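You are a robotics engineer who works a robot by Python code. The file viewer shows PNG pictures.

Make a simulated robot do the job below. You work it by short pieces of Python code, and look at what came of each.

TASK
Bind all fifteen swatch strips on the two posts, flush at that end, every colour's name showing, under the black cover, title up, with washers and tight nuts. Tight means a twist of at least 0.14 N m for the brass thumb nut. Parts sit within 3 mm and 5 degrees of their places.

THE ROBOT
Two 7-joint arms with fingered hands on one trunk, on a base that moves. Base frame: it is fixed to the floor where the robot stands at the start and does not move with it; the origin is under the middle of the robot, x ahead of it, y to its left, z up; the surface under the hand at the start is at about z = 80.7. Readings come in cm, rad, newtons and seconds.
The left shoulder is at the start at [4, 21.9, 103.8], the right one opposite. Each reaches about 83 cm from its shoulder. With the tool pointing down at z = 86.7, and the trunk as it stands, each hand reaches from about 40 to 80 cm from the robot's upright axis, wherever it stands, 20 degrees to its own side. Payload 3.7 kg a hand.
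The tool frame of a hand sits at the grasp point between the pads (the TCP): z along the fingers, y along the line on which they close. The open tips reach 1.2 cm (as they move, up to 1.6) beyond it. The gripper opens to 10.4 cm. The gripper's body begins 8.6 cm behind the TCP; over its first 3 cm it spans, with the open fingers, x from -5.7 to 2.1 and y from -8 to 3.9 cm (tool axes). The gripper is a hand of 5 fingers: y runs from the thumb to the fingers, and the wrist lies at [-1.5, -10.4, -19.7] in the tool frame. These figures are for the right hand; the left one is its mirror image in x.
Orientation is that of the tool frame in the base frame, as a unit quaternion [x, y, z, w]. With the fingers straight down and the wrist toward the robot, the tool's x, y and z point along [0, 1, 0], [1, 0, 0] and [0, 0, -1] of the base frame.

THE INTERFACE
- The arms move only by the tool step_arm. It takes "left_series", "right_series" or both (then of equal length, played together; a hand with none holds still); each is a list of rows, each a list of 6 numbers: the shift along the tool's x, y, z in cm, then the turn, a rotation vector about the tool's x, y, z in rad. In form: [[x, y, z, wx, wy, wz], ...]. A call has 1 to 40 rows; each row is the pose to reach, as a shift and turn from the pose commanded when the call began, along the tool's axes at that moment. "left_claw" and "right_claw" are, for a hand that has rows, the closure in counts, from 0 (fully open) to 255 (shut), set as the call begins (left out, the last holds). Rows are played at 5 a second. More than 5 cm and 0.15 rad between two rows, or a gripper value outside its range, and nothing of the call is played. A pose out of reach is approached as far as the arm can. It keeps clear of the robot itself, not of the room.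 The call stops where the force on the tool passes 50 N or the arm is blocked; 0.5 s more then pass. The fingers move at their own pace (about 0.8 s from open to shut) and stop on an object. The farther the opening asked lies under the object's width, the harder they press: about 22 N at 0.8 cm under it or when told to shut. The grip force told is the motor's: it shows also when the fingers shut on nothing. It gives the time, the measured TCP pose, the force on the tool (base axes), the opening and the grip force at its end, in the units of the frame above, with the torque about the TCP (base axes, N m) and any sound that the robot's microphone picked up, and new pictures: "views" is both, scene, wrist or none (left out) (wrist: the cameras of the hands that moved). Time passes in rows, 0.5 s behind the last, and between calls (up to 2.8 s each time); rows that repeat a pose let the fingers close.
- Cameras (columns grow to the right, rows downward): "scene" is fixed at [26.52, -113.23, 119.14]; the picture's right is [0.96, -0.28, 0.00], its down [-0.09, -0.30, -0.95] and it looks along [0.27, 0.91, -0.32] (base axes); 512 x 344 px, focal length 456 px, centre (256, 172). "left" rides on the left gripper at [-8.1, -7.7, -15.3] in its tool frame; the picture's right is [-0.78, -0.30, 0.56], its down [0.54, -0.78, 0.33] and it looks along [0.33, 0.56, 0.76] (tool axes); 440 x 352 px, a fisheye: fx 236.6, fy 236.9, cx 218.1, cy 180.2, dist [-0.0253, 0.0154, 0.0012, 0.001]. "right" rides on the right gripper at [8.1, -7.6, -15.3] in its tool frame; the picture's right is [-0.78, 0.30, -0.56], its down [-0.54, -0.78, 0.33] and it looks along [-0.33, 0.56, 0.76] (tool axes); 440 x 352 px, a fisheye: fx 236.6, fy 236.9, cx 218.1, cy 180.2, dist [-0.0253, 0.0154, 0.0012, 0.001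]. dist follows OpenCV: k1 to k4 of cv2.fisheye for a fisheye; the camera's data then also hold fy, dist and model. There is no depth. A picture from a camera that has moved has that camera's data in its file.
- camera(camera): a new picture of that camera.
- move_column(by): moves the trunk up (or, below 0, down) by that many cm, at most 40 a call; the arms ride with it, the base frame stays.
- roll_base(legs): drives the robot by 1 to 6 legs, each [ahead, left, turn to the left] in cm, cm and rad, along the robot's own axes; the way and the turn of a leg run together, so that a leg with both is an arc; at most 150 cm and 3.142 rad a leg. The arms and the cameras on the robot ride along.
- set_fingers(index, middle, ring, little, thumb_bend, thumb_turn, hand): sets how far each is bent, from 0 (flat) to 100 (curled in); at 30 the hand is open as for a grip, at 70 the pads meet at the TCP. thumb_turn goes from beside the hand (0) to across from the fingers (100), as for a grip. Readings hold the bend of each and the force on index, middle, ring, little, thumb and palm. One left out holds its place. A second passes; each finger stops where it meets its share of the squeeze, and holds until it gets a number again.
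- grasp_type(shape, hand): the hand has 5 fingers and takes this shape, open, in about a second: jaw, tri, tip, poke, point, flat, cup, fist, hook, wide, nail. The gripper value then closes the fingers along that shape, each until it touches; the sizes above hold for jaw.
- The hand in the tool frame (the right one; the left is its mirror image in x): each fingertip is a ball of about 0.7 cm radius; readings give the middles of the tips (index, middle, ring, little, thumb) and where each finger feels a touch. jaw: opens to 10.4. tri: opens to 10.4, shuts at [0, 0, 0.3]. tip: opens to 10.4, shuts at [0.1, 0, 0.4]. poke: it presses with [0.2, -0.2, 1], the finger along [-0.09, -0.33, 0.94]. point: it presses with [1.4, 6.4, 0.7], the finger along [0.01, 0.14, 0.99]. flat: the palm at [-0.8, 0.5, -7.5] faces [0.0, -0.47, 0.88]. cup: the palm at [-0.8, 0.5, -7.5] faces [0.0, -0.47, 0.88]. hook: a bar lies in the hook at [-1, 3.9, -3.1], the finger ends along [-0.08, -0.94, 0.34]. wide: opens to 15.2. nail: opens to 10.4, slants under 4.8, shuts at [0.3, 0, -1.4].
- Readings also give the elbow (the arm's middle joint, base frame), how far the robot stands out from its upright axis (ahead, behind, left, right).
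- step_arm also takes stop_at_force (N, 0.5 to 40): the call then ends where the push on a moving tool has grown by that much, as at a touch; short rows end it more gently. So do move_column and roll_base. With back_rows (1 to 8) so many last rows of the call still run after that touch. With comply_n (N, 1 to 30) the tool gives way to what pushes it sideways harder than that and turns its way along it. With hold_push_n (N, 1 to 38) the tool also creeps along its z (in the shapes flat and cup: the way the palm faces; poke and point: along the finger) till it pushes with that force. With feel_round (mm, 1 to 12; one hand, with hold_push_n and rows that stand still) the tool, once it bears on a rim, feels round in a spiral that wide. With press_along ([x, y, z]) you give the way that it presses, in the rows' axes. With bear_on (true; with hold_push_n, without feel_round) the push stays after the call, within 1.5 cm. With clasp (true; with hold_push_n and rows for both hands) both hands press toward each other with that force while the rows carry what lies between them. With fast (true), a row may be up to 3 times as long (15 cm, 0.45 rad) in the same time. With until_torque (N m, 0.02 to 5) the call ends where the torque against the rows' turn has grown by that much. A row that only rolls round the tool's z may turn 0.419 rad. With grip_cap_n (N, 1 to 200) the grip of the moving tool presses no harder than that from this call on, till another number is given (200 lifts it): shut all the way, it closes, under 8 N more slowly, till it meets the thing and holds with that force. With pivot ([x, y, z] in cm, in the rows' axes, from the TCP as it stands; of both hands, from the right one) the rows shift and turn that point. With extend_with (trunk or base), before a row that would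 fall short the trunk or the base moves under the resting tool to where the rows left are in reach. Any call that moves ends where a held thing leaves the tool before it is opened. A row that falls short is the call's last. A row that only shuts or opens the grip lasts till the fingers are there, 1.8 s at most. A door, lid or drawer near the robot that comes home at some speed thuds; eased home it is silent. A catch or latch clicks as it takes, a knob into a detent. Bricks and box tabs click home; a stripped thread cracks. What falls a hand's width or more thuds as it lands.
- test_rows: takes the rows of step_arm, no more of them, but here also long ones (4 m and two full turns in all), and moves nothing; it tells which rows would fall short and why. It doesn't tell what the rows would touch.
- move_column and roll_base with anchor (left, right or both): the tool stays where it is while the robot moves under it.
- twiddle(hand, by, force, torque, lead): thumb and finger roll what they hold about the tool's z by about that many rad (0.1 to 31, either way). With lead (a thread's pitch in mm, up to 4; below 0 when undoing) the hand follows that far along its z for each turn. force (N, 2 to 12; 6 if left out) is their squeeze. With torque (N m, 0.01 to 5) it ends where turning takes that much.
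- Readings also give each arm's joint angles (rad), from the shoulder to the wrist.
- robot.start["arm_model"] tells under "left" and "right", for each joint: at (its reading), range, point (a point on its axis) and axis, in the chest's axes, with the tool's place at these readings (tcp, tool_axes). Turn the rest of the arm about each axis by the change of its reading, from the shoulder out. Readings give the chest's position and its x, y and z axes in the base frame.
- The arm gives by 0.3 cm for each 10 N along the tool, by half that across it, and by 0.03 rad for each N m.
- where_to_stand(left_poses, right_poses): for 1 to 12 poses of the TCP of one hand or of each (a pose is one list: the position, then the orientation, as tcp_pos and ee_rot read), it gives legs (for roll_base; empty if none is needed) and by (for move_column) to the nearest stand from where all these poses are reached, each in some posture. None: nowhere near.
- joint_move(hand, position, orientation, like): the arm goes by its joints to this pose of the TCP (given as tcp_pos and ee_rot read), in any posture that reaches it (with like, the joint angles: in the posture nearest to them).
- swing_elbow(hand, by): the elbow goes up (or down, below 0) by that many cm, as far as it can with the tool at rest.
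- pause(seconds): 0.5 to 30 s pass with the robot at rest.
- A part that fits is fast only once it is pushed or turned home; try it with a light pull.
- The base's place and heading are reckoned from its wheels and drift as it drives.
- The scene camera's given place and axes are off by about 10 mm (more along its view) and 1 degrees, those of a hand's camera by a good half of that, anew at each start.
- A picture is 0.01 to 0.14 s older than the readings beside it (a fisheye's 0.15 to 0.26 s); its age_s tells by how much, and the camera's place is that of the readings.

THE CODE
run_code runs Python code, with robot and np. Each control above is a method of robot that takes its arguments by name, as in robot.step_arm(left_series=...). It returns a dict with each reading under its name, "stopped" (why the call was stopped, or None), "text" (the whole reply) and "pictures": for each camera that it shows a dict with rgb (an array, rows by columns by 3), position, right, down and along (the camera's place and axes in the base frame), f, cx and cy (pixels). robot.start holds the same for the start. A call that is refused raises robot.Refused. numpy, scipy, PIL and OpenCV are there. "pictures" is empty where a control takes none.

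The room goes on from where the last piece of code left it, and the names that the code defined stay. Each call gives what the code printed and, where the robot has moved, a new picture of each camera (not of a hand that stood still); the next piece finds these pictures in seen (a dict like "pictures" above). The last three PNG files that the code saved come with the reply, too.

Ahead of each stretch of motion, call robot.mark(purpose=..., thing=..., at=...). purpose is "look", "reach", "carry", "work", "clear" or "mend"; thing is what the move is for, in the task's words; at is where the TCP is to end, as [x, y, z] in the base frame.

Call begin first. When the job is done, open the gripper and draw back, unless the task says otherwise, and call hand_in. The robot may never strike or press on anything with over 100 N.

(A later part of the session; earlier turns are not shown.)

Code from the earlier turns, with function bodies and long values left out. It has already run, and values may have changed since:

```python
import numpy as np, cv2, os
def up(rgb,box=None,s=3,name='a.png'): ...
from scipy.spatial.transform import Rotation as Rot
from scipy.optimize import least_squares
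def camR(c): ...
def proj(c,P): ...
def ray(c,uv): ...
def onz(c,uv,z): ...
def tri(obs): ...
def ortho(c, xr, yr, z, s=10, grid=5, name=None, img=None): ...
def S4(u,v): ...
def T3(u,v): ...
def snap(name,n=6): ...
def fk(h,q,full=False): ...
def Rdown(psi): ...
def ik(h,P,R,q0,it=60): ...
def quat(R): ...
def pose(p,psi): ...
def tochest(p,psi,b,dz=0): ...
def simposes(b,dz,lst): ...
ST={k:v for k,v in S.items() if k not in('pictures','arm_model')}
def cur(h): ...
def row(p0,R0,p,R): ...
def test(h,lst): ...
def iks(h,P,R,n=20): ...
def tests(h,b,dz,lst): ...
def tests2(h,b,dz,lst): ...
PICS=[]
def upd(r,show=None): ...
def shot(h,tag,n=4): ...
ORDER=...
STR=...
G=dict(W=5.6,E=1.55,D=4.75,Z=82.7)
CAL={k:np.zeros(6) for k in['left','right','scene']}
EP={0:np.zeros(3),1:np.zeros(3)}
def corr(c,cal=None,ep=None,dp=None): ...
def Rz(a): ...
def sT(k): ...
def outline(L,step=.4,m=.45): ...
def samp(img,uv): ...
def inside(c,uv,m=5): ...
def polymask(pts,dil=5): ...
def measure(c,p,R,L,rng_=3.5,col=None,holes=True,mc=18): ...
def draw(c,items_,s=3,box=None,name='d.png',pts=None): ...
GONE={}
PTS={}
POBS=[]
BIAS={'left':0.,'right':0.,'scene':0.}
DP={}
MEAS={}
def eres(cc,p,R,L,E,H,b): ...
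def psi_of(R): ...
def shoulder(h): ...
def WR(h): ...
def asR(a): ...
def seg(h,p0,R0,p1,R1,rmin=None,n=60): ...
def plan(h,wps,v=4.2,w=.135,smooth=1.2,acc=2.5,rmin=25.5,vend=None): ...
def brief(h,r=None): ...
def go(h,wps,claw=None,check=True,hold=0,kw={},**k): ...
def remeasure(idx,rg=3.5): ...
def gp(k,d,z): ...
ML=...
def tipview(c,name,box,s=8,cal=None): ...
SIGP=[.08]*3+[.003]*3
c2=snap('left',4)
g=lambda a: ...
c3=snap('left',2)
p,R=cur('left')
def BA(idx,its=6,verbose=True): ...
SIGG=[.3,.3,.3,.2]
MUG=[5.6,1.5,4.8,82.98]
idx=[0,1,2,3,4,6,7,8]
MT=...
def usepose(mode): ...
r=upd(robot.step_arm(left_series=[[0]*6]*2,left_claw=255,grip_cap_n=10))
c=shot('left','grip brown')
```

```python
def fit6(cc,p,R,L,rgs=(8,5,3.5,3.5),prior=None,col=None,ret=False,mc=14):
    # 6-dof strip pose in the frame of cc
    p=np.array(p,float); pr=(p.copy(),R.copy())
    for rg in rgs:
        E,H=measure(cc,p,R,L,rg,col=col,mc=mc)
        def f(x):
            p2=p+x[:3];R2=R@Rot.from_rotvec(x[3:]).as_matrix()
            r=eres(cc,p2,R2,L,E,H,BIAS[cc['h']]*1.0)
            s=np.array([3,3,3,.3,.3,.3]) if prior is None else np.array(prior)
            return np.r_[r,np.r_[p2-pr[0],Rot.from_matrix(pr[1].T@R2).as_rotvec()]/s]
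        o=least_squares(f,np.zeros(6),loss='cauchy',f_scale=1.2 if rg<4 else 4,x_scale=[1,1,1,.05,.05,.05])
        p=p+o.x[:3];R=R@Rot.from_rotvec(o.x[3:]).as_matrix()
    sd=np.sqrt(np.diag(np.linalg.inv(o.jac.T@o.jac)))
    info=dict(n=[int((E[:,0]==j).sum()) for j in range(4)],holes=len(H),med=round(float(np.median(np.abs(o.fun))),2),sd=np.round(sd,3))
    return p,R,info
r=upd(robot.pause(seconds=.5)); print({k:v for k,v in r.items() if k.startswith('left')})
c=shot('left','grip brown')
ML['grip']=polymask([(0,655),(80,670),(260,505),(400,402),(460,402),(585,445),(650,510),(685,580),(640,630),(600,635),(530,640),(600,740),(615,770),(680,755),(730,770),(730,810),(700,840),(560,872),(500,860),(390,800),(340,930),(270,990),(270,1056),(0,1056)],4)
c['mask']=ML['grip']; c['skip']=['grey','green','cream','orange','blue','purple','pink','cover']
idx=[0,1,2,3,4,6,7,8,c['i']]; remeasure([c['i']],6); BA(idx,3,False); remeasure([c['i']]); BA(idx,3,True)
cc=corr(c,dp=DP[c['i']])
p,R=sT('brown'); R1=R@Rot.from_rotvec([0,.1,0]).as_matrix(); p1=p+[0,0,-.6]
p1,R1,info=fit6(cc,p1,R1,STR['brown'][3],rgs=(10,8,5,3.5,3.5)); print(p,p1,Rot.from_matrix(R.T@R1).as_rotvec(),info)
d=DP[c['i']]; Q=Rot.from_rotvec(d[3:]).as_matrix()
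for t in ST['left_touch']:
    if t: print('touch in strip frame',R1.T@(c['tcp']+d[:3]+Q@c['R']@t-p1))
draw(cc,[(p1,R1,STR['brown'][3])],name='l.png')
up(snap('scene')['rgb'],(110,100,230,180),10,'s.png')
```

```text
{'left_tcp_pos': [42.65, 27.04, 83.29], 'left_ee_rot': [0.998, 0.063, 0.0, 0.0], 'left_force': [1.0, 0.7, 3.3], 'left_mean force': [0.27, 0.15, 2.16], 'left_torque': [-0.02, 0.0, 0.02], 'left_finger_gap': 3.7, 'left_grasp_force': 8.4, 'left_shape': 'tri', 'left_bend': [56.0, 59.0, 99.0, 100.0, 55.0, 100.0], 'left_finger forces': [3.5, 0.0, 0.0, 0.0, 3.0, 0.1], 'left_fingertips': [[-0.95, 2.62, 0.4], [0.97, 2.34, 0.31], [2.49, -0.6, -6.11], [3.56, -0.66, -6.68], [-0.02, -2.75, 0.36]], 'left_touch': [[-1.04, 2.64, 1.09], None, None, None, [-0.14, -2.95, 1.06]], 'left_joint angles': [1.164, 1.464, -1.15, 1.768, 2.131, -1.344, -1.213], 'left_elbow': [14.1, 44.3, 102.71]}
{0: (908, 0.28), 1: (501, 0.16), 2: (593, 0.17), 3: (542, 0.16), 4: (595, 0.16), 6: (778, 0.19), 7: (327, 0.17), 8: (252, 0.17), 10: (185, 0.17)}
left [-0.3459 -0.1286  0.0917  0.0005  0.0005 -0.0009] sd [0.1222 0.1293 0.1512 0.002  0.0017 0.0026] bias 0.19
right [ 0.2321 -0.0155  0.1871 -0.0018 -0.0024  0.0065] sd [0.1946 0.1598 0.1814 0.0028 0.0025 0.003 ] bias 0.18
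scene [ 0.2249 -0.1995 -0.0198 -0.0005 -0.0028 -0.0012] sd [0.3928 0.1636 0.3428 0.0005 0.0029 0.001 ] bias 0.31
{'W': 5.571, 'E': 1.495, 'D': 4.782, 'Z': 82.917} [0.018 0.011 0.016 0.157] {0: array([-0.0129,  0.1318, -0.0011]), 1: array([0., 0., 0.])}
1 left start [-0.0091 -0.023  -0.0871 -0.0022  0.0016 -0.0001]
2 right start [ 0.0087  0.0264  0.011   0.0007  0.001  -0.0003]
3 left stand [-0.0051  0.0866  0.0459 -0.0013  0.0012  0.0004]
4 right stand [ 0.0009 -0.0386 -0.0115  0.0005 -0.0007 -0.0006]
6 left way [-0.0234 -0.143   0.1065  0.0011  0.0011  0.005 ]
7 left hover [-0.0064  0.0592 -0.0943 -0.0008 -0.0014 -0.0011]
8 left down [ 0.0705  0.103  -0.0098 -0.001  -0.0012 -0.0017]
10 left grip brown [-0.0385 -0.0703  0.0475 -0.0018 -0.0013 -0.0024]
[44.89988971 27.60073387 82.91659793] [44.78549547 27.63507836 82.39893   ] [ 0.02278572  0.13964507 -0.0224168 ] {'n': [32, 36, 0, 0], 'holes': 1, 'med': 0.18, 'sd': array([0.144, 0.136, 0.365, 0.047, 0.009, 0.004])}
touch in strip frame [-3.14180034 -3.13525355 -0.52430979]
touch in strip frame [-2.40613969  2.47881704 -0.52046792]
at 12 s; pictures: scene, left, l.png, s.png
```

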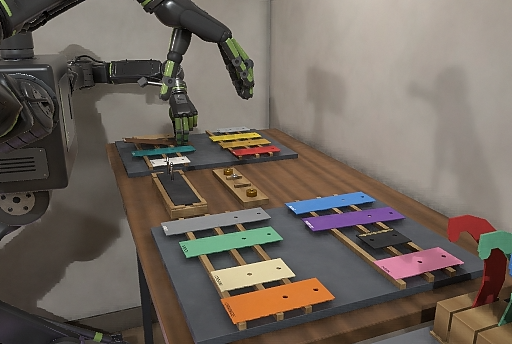

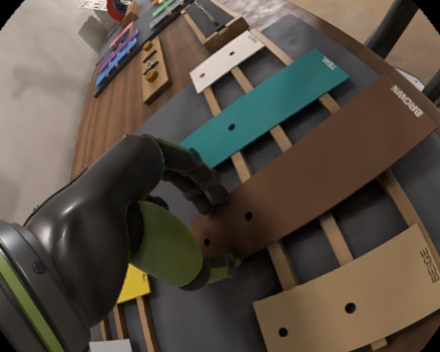

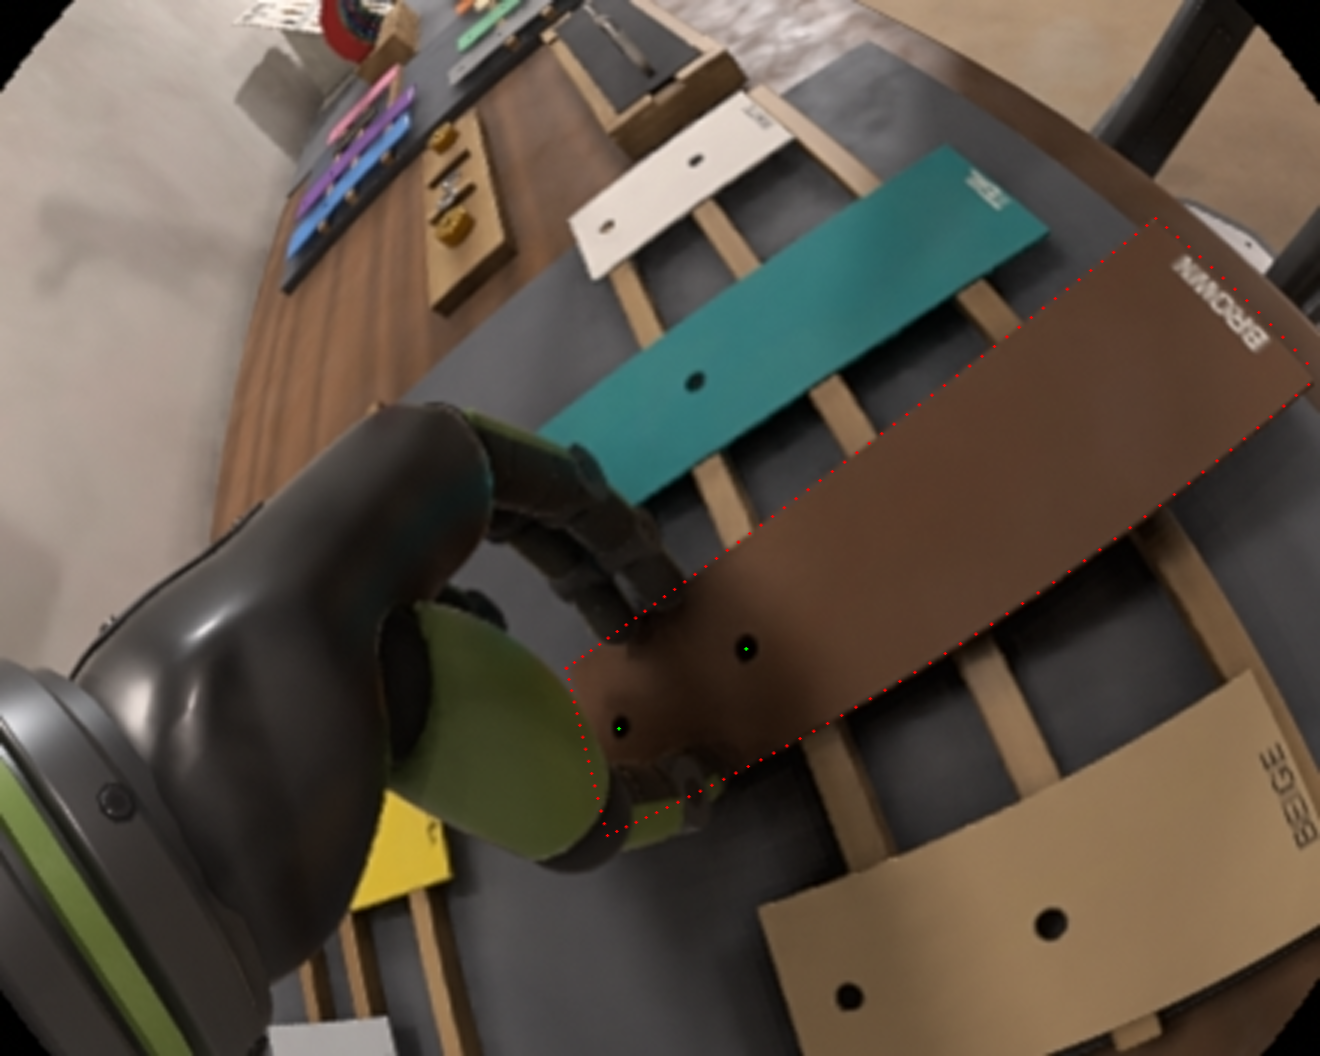

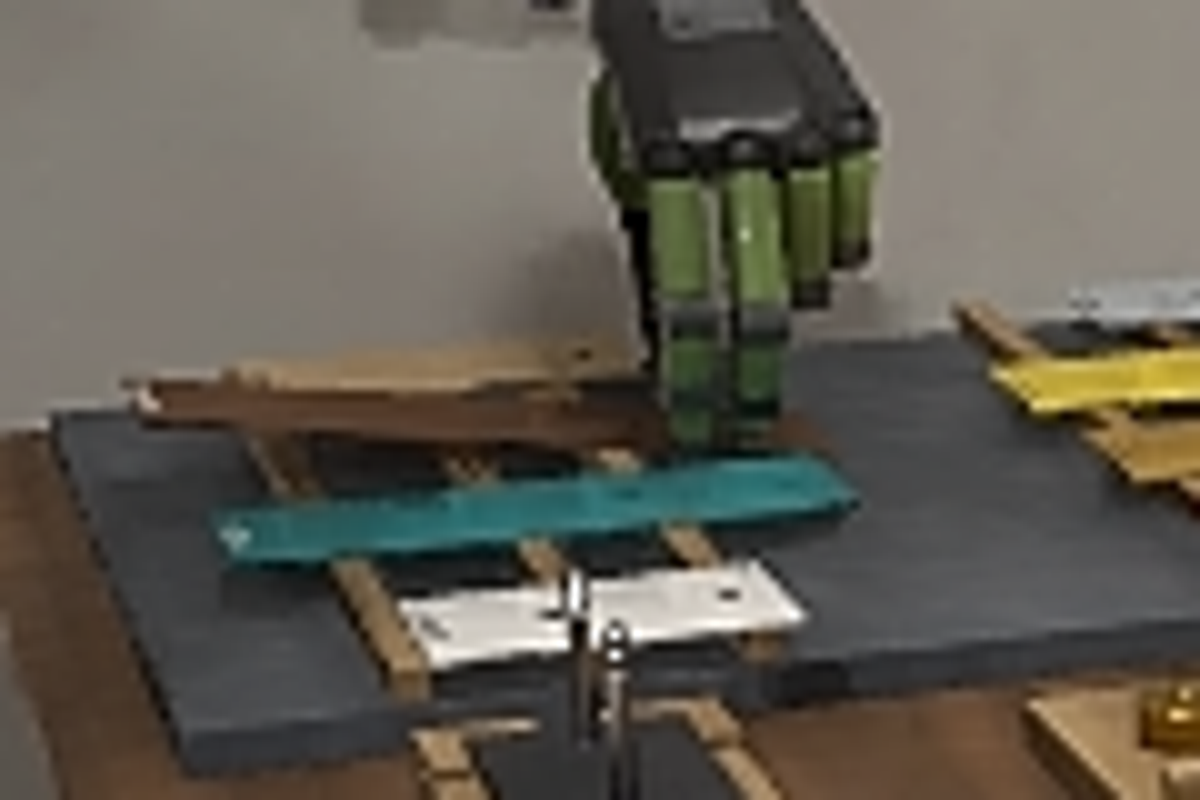

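```python
robot.mark(purpose='mend',thing='brown swatch strip',at=[42.6,27.1,82.7])
r=upd(robot.step_arm(left_series=[[0,0,-.1,0,0,0]]*3,left_claw=66)); brief('left'); print(ST['left_finger forces'],ST['left_fingertips'])
c=shot('left','reopen'); c['mask']=ML['pre']; c['skip']=['grey','green','cream','orange','blue','purple','pink','cover']
draw(corr(c,dp=DP[10]),[(*sT(k),STR[k][3]) for k in ['brown','teal','tan','white']],name='l.png')
```

```text
left t 13.2 p [42.54 27.06 83.25] psi -1.4467 tilt [-0.     0.004] F [0.7, -0.6, 0.5] gap 7.67 grip 0.1 q [ 1.16  1.46 -1.15  1.77  2.13 -1.34 -1.22] chest z 103.75
[0.1, 0.0, 0.0, 0.0, 0.1, 0.0] [[-0.83, 4.62, 0.35], [0.94, 4.59, 0.41], [2.55, -0.59, -5.63], [3.7, -0.68, -6.24], [0.01, -4.76, 0.26]]
at 13 s; pictures: scene, left, l.png
```

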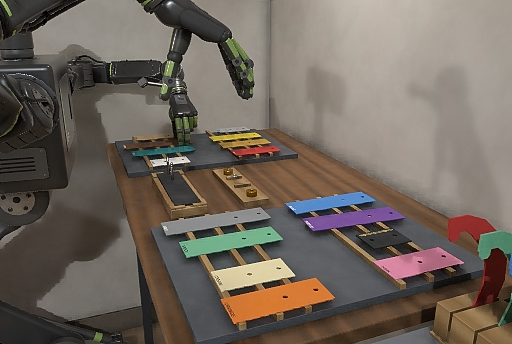

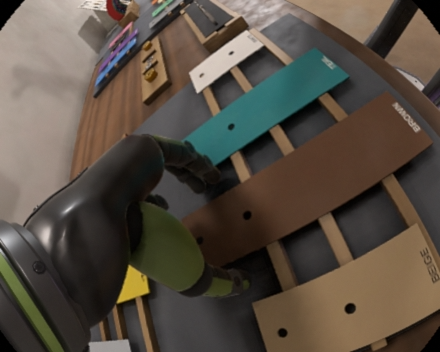

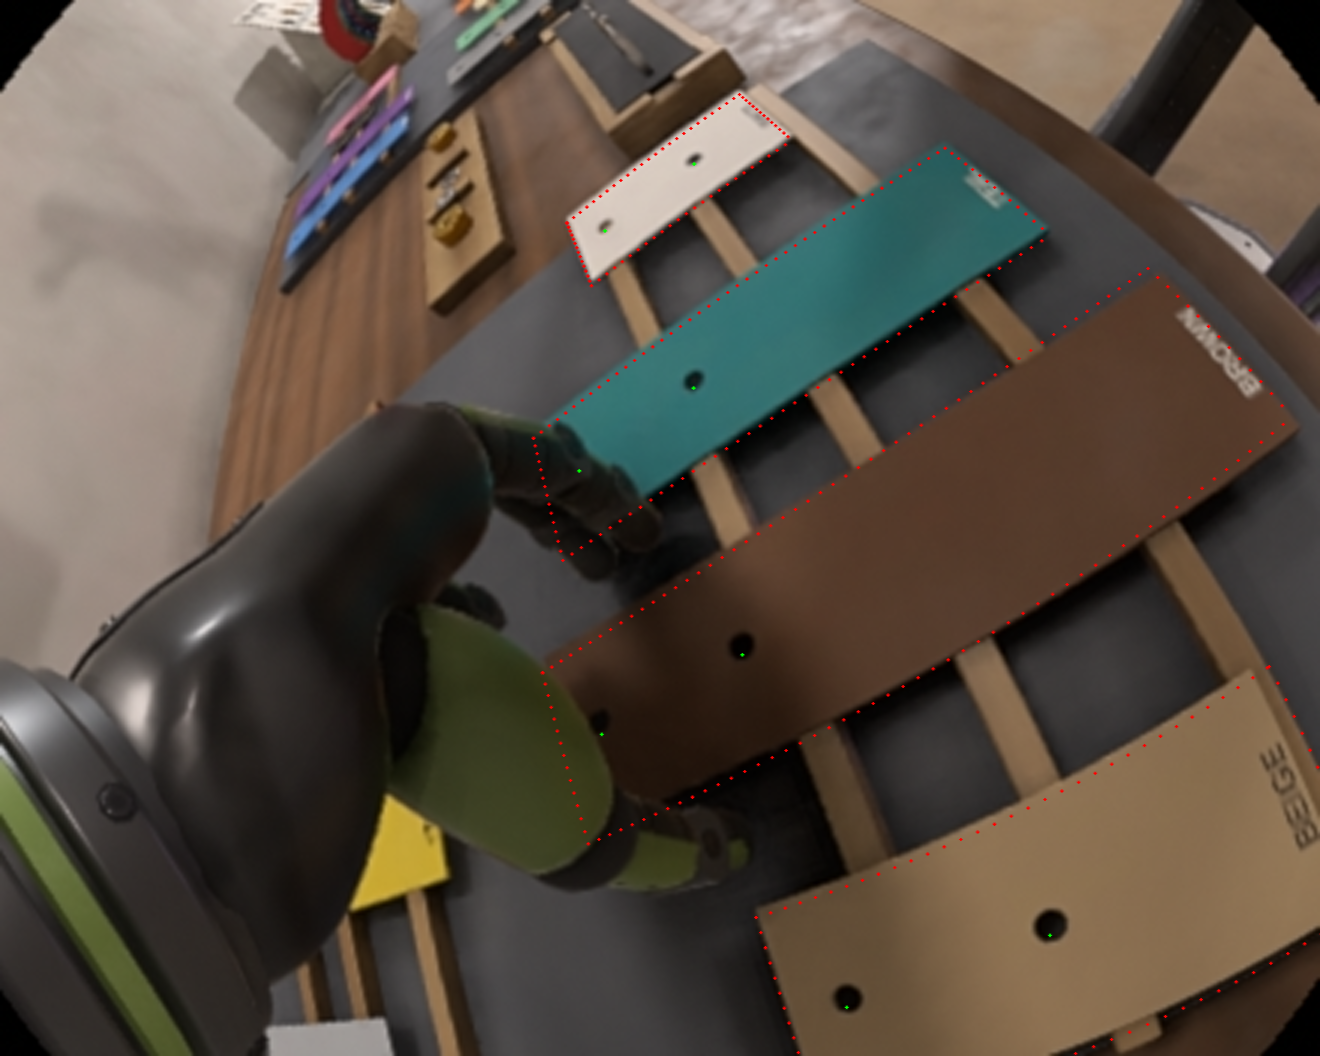

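```python
r=upd(robot.step_arm(left_series=[[0,0,.1*i,0,0,0] for i in range(1,11)],stop_at_force=2.5)); 
print({k:v for k,v in r.items() if k.startswith('left') or k=='t'})
```

```text
STOPPED: stopped in row 10 (left hand): the force on the tool changed by as much as was asked; the commanded pose now lies on the row's line, as far along as the tool got
{'t': 15.7, 'left_tcp_pos': [42.56, 27.13, 82.68], 'left_ee_rot': [0.998, 0.063, 0.0, 0.0], 'left_force': [1.5, -0.3, 1.3], 'left_torque': [-0.08, -0.05, 0.09], 'left_finger_gap': 7.69, 'left_grasp_force': 0.1, 'left_shape': 'tri', 'left_bend': [40.0, 40.0, 95.0, 96.0, 41.0, 99.0], 'left_finger forces': [0.1, 2.1, 0.0, 0.0, 0.1, 0.0], 'left_fingertips': [[-0.83, 4.62, 0.35], [0.75, 4.59, 0.35], [2.5, -0.73, -5.47], [3.72, -0.9, -6.21], [0.01, -4.76, 0.26]], 'left_touch': [None, [1.15, 4.59, 1.17], None, None, None], 'left_joint angles': [1.148, 1.464, -1.157, 1.766, 2.131, -1.325, -1.23], 'left_elbow': [14.26, 44.56, 102.44], "left joints allow a turn about the tool's z of": [2.269, -3.491]}
at 16 s; pictures: scene, left
```

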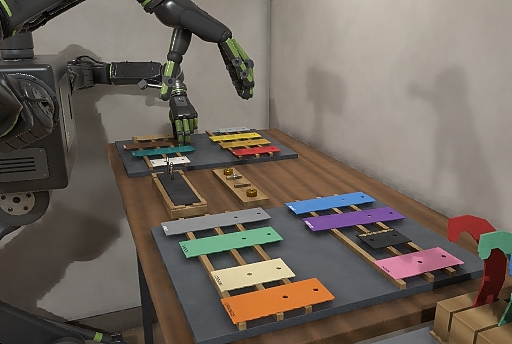

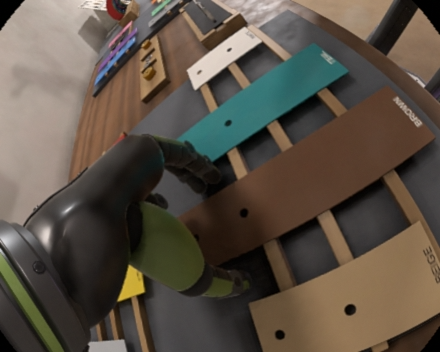

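```python
def hand(h): print({k[len(h)+1:]:ST[k] for k in [h+'_tcp_pos',h+'_force',h+'_finger_gap',h+'_grasp_force',h+'_bend',h+'_finger forces',h+'_fingertips',h+'_touch'] if k in ST})
def upd(r,show=None):
    for h in['left','right']: ST.pop(h+'_touch',None)
    for k,v in r.items():
        if k!='pictures': ST[k]=v
    if r.get('stopped'): print('STOPPED:',r['stopped'])
    for l in r['text'].split('\n'):
        if any(w in l.lower() for w in['sound','heard','thud','click','slip','left the']): print('  >>',l)
    return r
c=shot('left','down2'); c['mask']=ML['pre']; c['skip']=['grey','green','cream','orange','blue','purple','pink','cover']
robot.mark(purpose='reach',thing='brown swatch strip',at=[42.6,27.1,82.75])
r=upd(robot.step_arm(left_series=[[0,0,-.08,0,0,0]]*6,left_claw=255,grip_cap_n=10)); hand('left')
c=shot('left','grip brown2')
up(c['rgb'],None,3,'l.png')
```

```text
{'tcp_pos': [42.56, 27.14, 82.67], 'force': [0.0, -0.2, -0.5], 'finger_gap': 2.12, 'grasp_force': 10.0, 'bend': [68.0, 67.0, 100.0, 100.0, 63.0, 100.0], 'finger forces': [0.0, 0.2, 0.0, 0.0, 0.2, 0.0], 'fingertips': [[-0.75, 1.19, 0.26], [0.87, 1.44, 0.17], [2.53, -0.58, -6.38], [3.59, -0.7, -7.01], [-0.08, -1.01, 0.0]]}
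at 18 s; pictures: scene, left, l.png
```

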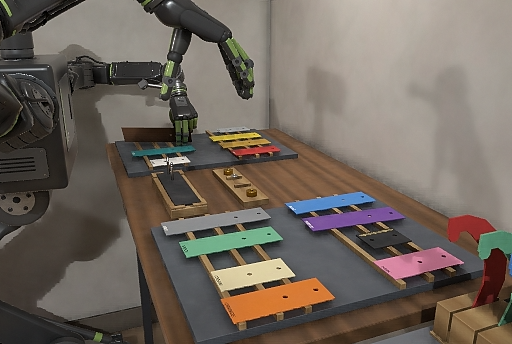

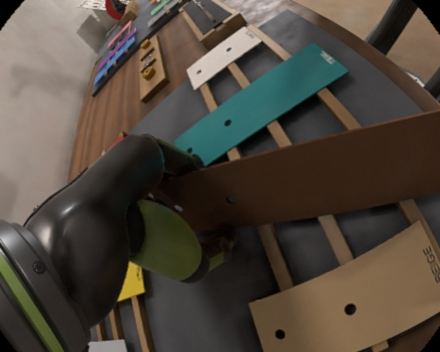

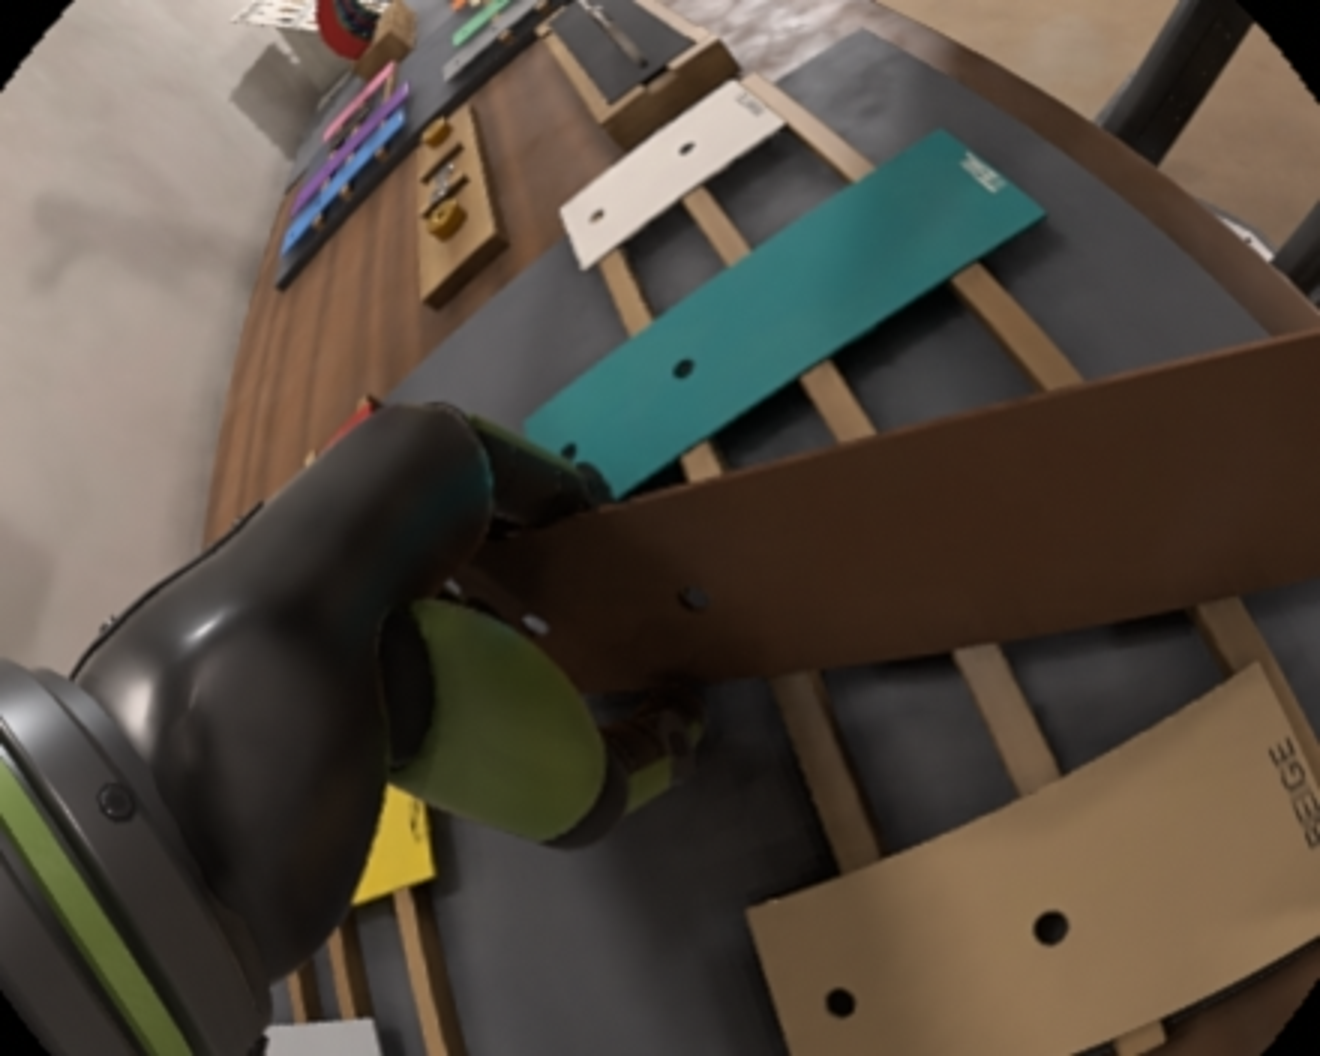

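```python
c=shot('left','onedge'); cs=snap('scene')
c['mask']=polymask([(0,655),(80,670),(260,505),(400,402),(460,402),(600,465),(615,505),(480,550),(470,600),(580,690),(700,685),(705,740),(630,815),(560,850),(390,800),(340,930),(270,990),(270,1056),(0,1056)],4)
cc=corr(c)
# corners / holes by eye
p,R=sT('brown')
def f(x):
    p2=p+x[:3];R2=R@Rot.from_rotvec(x[3:]).as_matrix(); r=[proj(cc,p2+R2@[-G['D'],0,0])-T3(692,598),proj(cc,p2)-T3(536,624)]
    for y,pts_ in[(-2.8,[(620,502),(950,415),(1310,335)]),(2.8,[(600,692),(950,650),(1310,582)])]:
        L_=proj(cc,p2+np.c_[np.linspace(2,-20,400),np.full(400,y),np.zeros(400)]@R2.T)
        r.append([np.linalg.norm(L_-T3(*q),axis=1).min() for q in pts_])
    return np.concatenate(r)
for r0 in[-.8,-1.4,-1.8]:
    o=least_squares(f,[0,0,2,r0,0,0]); print(np.round(o.x,2),o.cost)
p1=p+o.x[:3];R1=R@Rot.from_rotvec(o.x[3:]).as_matrix()
p1,R1,info=fit6(cc,p1,R1,STR['brown'][3],rgs=(5,3.5,3.5)); print(p1,Rot.from_matrix(R.T@R1).as_rotvec(),info)
for q in[(1.5,2.8),(1.5,-2.8),(-19.6,2.8),(-19.6,-2.8)]:
    P=p1+R1@[*q,0]; print(q,np.round(P,2),'tool',np.round(c['R'].T@(P-c['tcp']),2))
draw(cc,[(p1,R1,STR['brown'][3])],name='l.png')
up(cs['rgb'],(110,100,230,180),10,'s.png')
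```

```text
[-0.25 -2.33  2.   -1.01  0.21 -0.36] 0.7315365113627348
[-1.23 -1.44  3.43 -1.18  0.3  -0.34] 8.193124230927062
[-0.61 -2.    2.52 -1.07  0.23 -0.35] 1.2409329908826443
[44.42330718 25.50385116 85.25007591] [-1.04324706  0.19164348 -0.35871391] {'n': [27, 25, 0, 0], 'holes': 1, 'med': 0.17, 'sd': array([0.226, 0.261, 0.497, 0.046, 0.012, 0.01 ])}
(1.5, 2.8) [46.27 26.43 82.84] tool [ 3.6   1.16 -0.18]
(1.5, -2.8) [45.46 23.78 87.71] tool [ 2.46  3.68 -5.05]
(-19.6, 2.8) [25.94 32.07 82.53] tool [-15.89  -6.92   0.18]
(-19.6, -2.8) [25.14 29.42 87.4 ] tool [-17.02  -4.4   -4.69]
at 18 s; pictures: l.png, s.png
```

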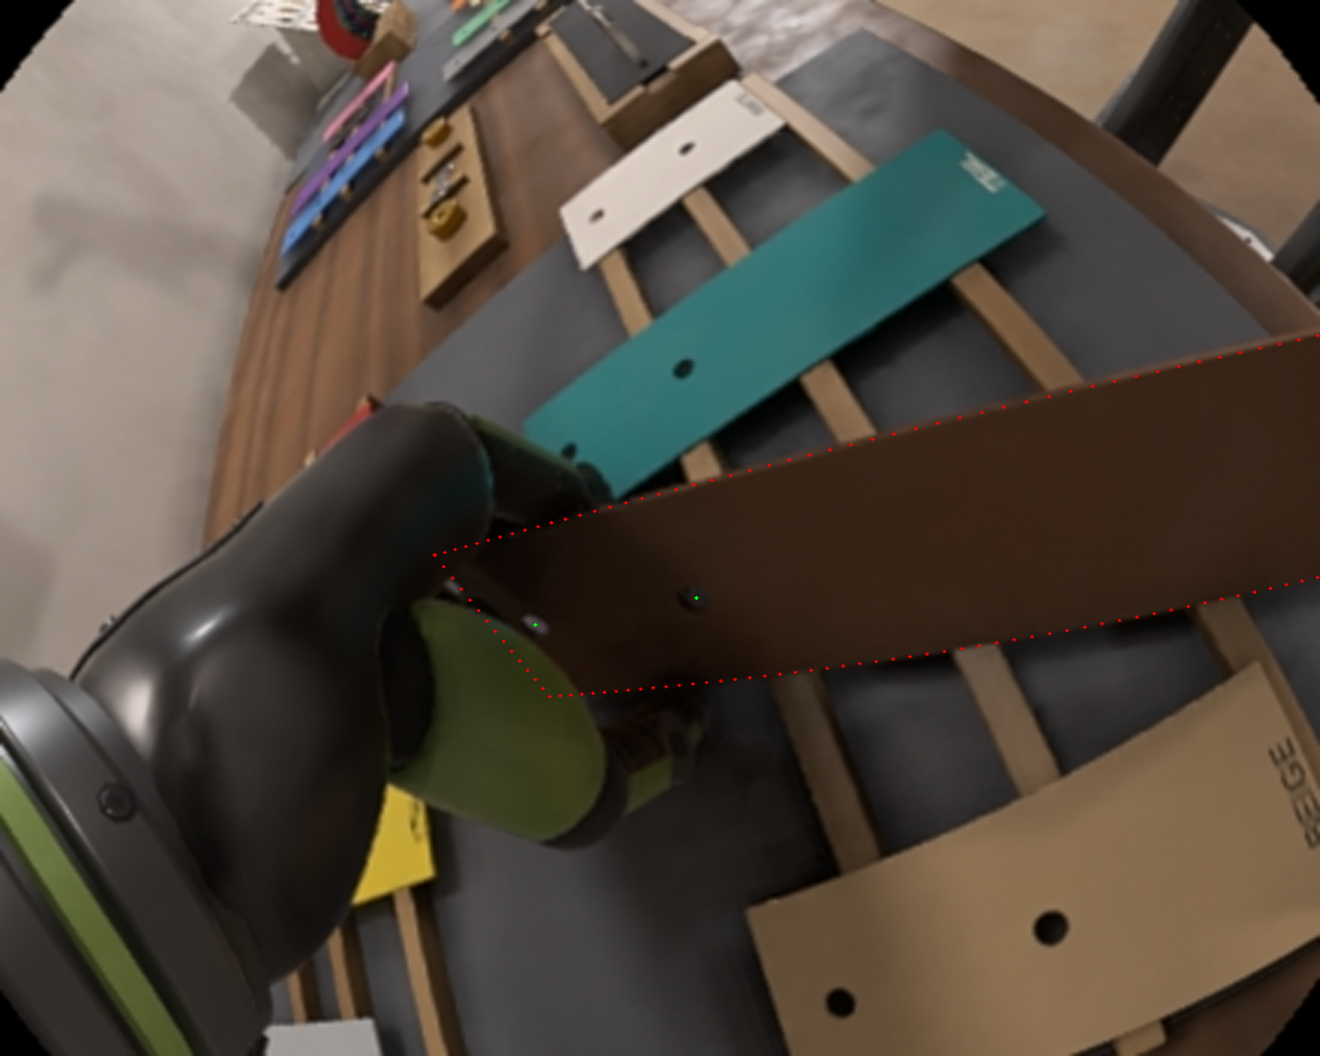

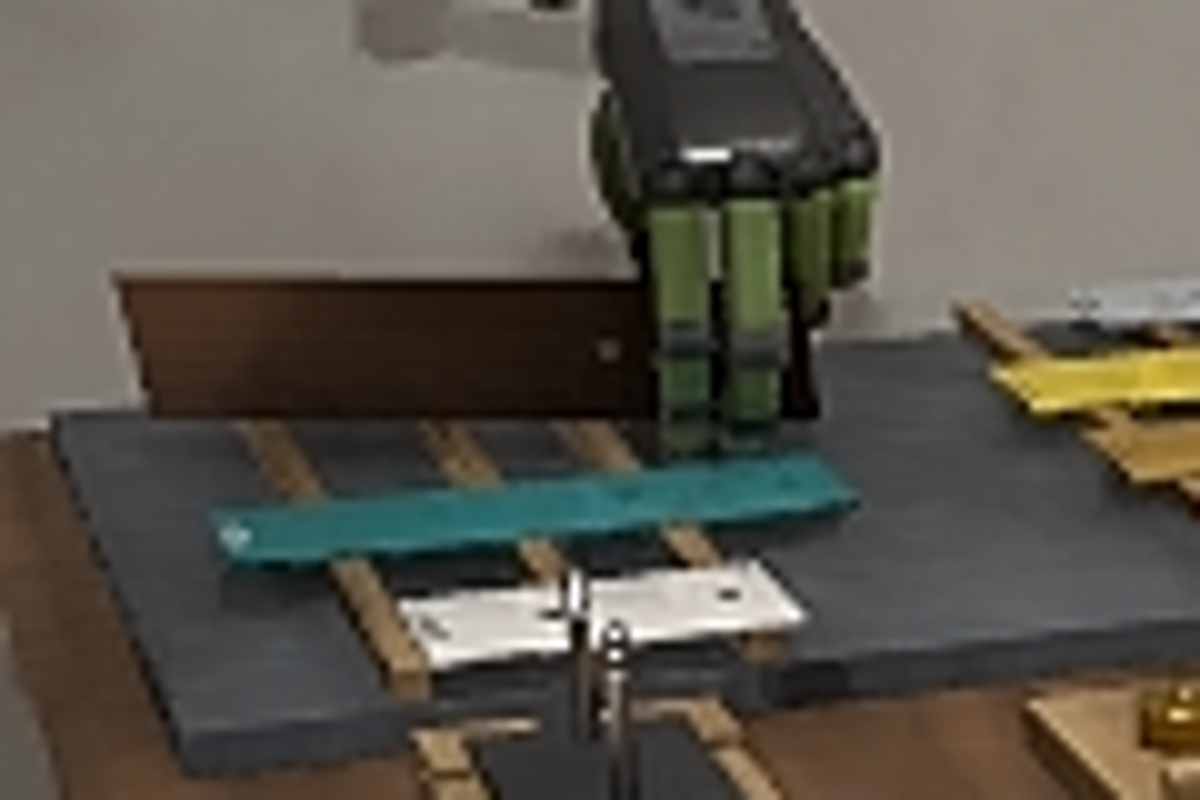

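```python
robot.mark(purpose='mend',thing='brown swatch strip',at=[42.3,29.6,82.8])
r=upd(robot.step_arm(left_series=[[0,-2.5*s,-.1*s,0,0,0] for s in np.linspace(0,1,9)[1:]],left_claw=195,stop_at_force=5)); hand('left')
c=shot('left','pushed'); up(c['rgb'],None,3,'l.png'); up(snap('scene')['rgb'],(110,100,230,180),10,'s.png')
```

```text
{'tcp_pos': [42.27, 29.75, 82.71], 'force': [-1.0, 0.1, 0.6], 'finger_gap': 2.5, 'grasp_force': 0.0, 'bend': [61.0, 61.0, 95.0, 96.0, 61.0, 100.0], 'finger forces': [0.0, 0.1, 0.0, 0.1, 0.0, 0.0], 'fingertips': [[-0.92, 1.94, 0.37], [0.77, 1.95, 0.41], [2.51, -0.77, -5.46], [3.6, -0.76, -6.22], [-0.04, -1.95, 0.35]]}
at 20 s; pictures: scene, left, l.png, s.png
```

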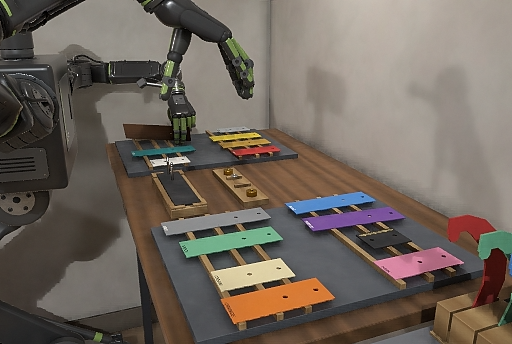

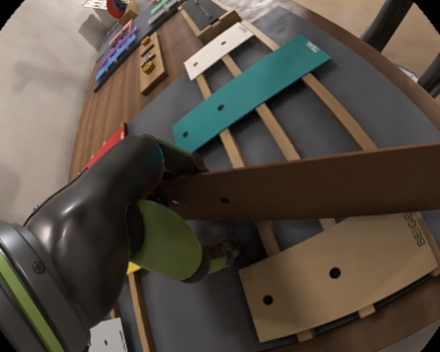

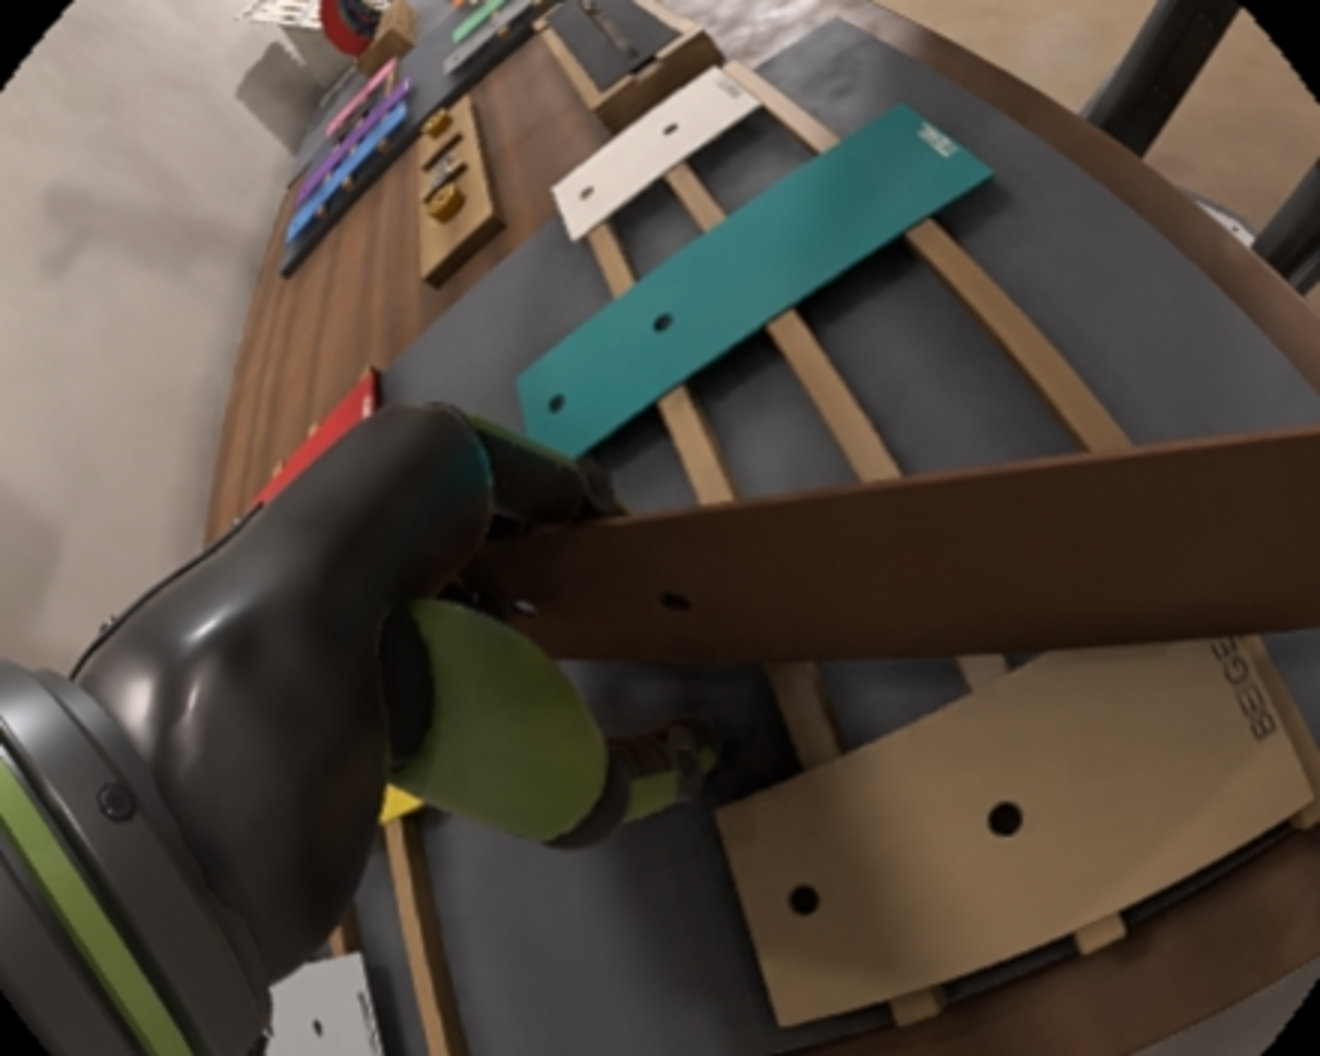

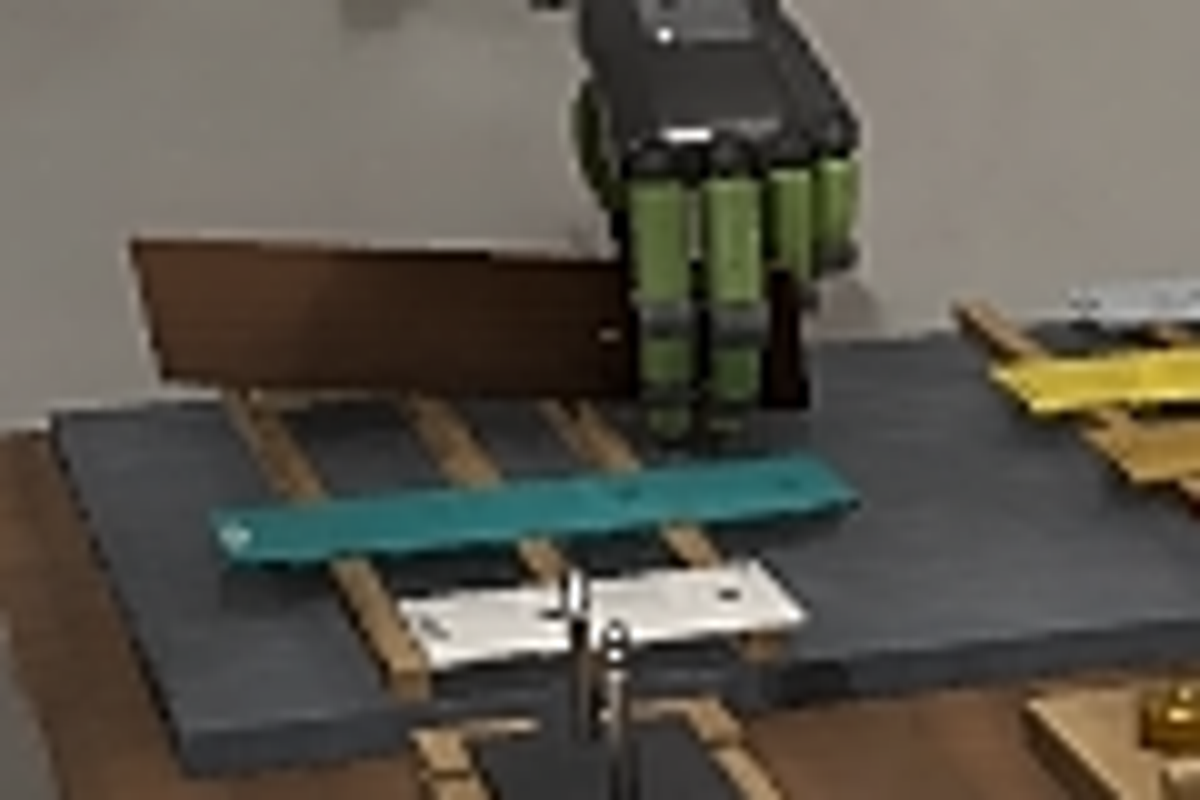

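```python
c_prev=PICS[-2]; pt=c_prev['R'].T@(p1-c_prev['tcp']); Rt=c_prev['R'].T@R1
c['mask']=polymask([(0,655),(80,670),(260,505),(400,402),(460,402),(600,465),(630,510),(480,550),(470,600),(580,690),(700,720),(725,760),(630,825),(560,850),(390,800),(340,930),(270,990),(270,1056),(0,1056)],4)
cc=corr(c); p=c['tcp']+c['R']@pt; R=c['R']@Rt
def f(x):
    p2=p+x[:3];R2=R@Rot.from_rotvec(x[3:]).as_matrix(); r=[proj(cc,p2+R2@[-G['D'],0,0])-T3(676,601),proj(cc,p2)-T3(525,606)]
    for y,pts_ in[(-2.8,[(640,513),(950,473),(1310,428)]),(2.8,[(560,659),(950,656),(1310,628)])]:
        L_=proj(cc,p2+np.c_[np.linspace(2,-20,800),np.full(800,y),np.zeros(800)]@R2.T)
        r.append([np.linalg.norm(L_-T3(*q),axis=1).min() for q in pts_])
    cs_=corr(PICS[0])
    for q,u in[((-19.6,-2.8),(132,240)),((-19.6,2.8),(162,380)),((1.5,2.8),(810,408))]:
        r.append(proj(cs_,p2+R2@[*q,0])-[110+(u[0]+.5)/10-.5,100+(u[1]+.5)/10-.5])
    return np.concatenate(r)
o=least_squares(f,np.zeros(6)); print(o.cost,np.round(o.fun,1))
p1=p+o.x[:3];R1=R@Rot.from_rotvec(o.x[3:]).as_matrix()
for q in[(1.5,2.8),(1.5,-2.8),(-19.6,2.8),(-19.6,-2.8)]:
    P=p1+R1@[*q,0]; print(q,np.round(P,2),'tool',np.round(c['R'].T@(P-c['tcp']),2))
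for t in c['tips']: print('tip in strip frame',np.round(R1.T@(c['tcp']+c['R']@t-p1),2))
im=(255*(c['rgb']/255.)**.45).astype(np.uint8); up(im,(130,130,260,290),8,'l.png')
im=(255*(snap('scene')['rgb']/255.)**.6).astype(np.uint8); up(im,(160,105,205,150),24,'s.png')
```

```text
0.9596060520891252 [ 0.2 -0.7 -0.3  0.2  0.4  0.3  0.2  0.4  0.1  0.1  0.1 -0.6  0.4  0.4 -0.1  0.2]
(1.5, 2.8) [45.98 27.68 82.83] tool [ 3.43  2.51 -0.13]
(1.5, -2.8) [45.38 26.04 88.15] tool [ 2.63  4.07 -5.45]
(-19.6, 2.8) [26.42 35.59 83.1 ] tool [-15.02  -7.73  -0.36]
(-19.6, -2.8) [25.83 33.95 88.42] tool [-15.82  -6.17  -5.68]
tip in strip frame [-2.57  2.81 -1.7 ]
tip in strip frame [-1.09  3.09 -0.94]
tip in strip frame [-0.95 -1.49  3.96]
tip in strip frame [ 0.   -2.05  4.69]
tip in strip frame [-3.69  4.    1.94]
at 20 s; pictures: l.png, s.png
```

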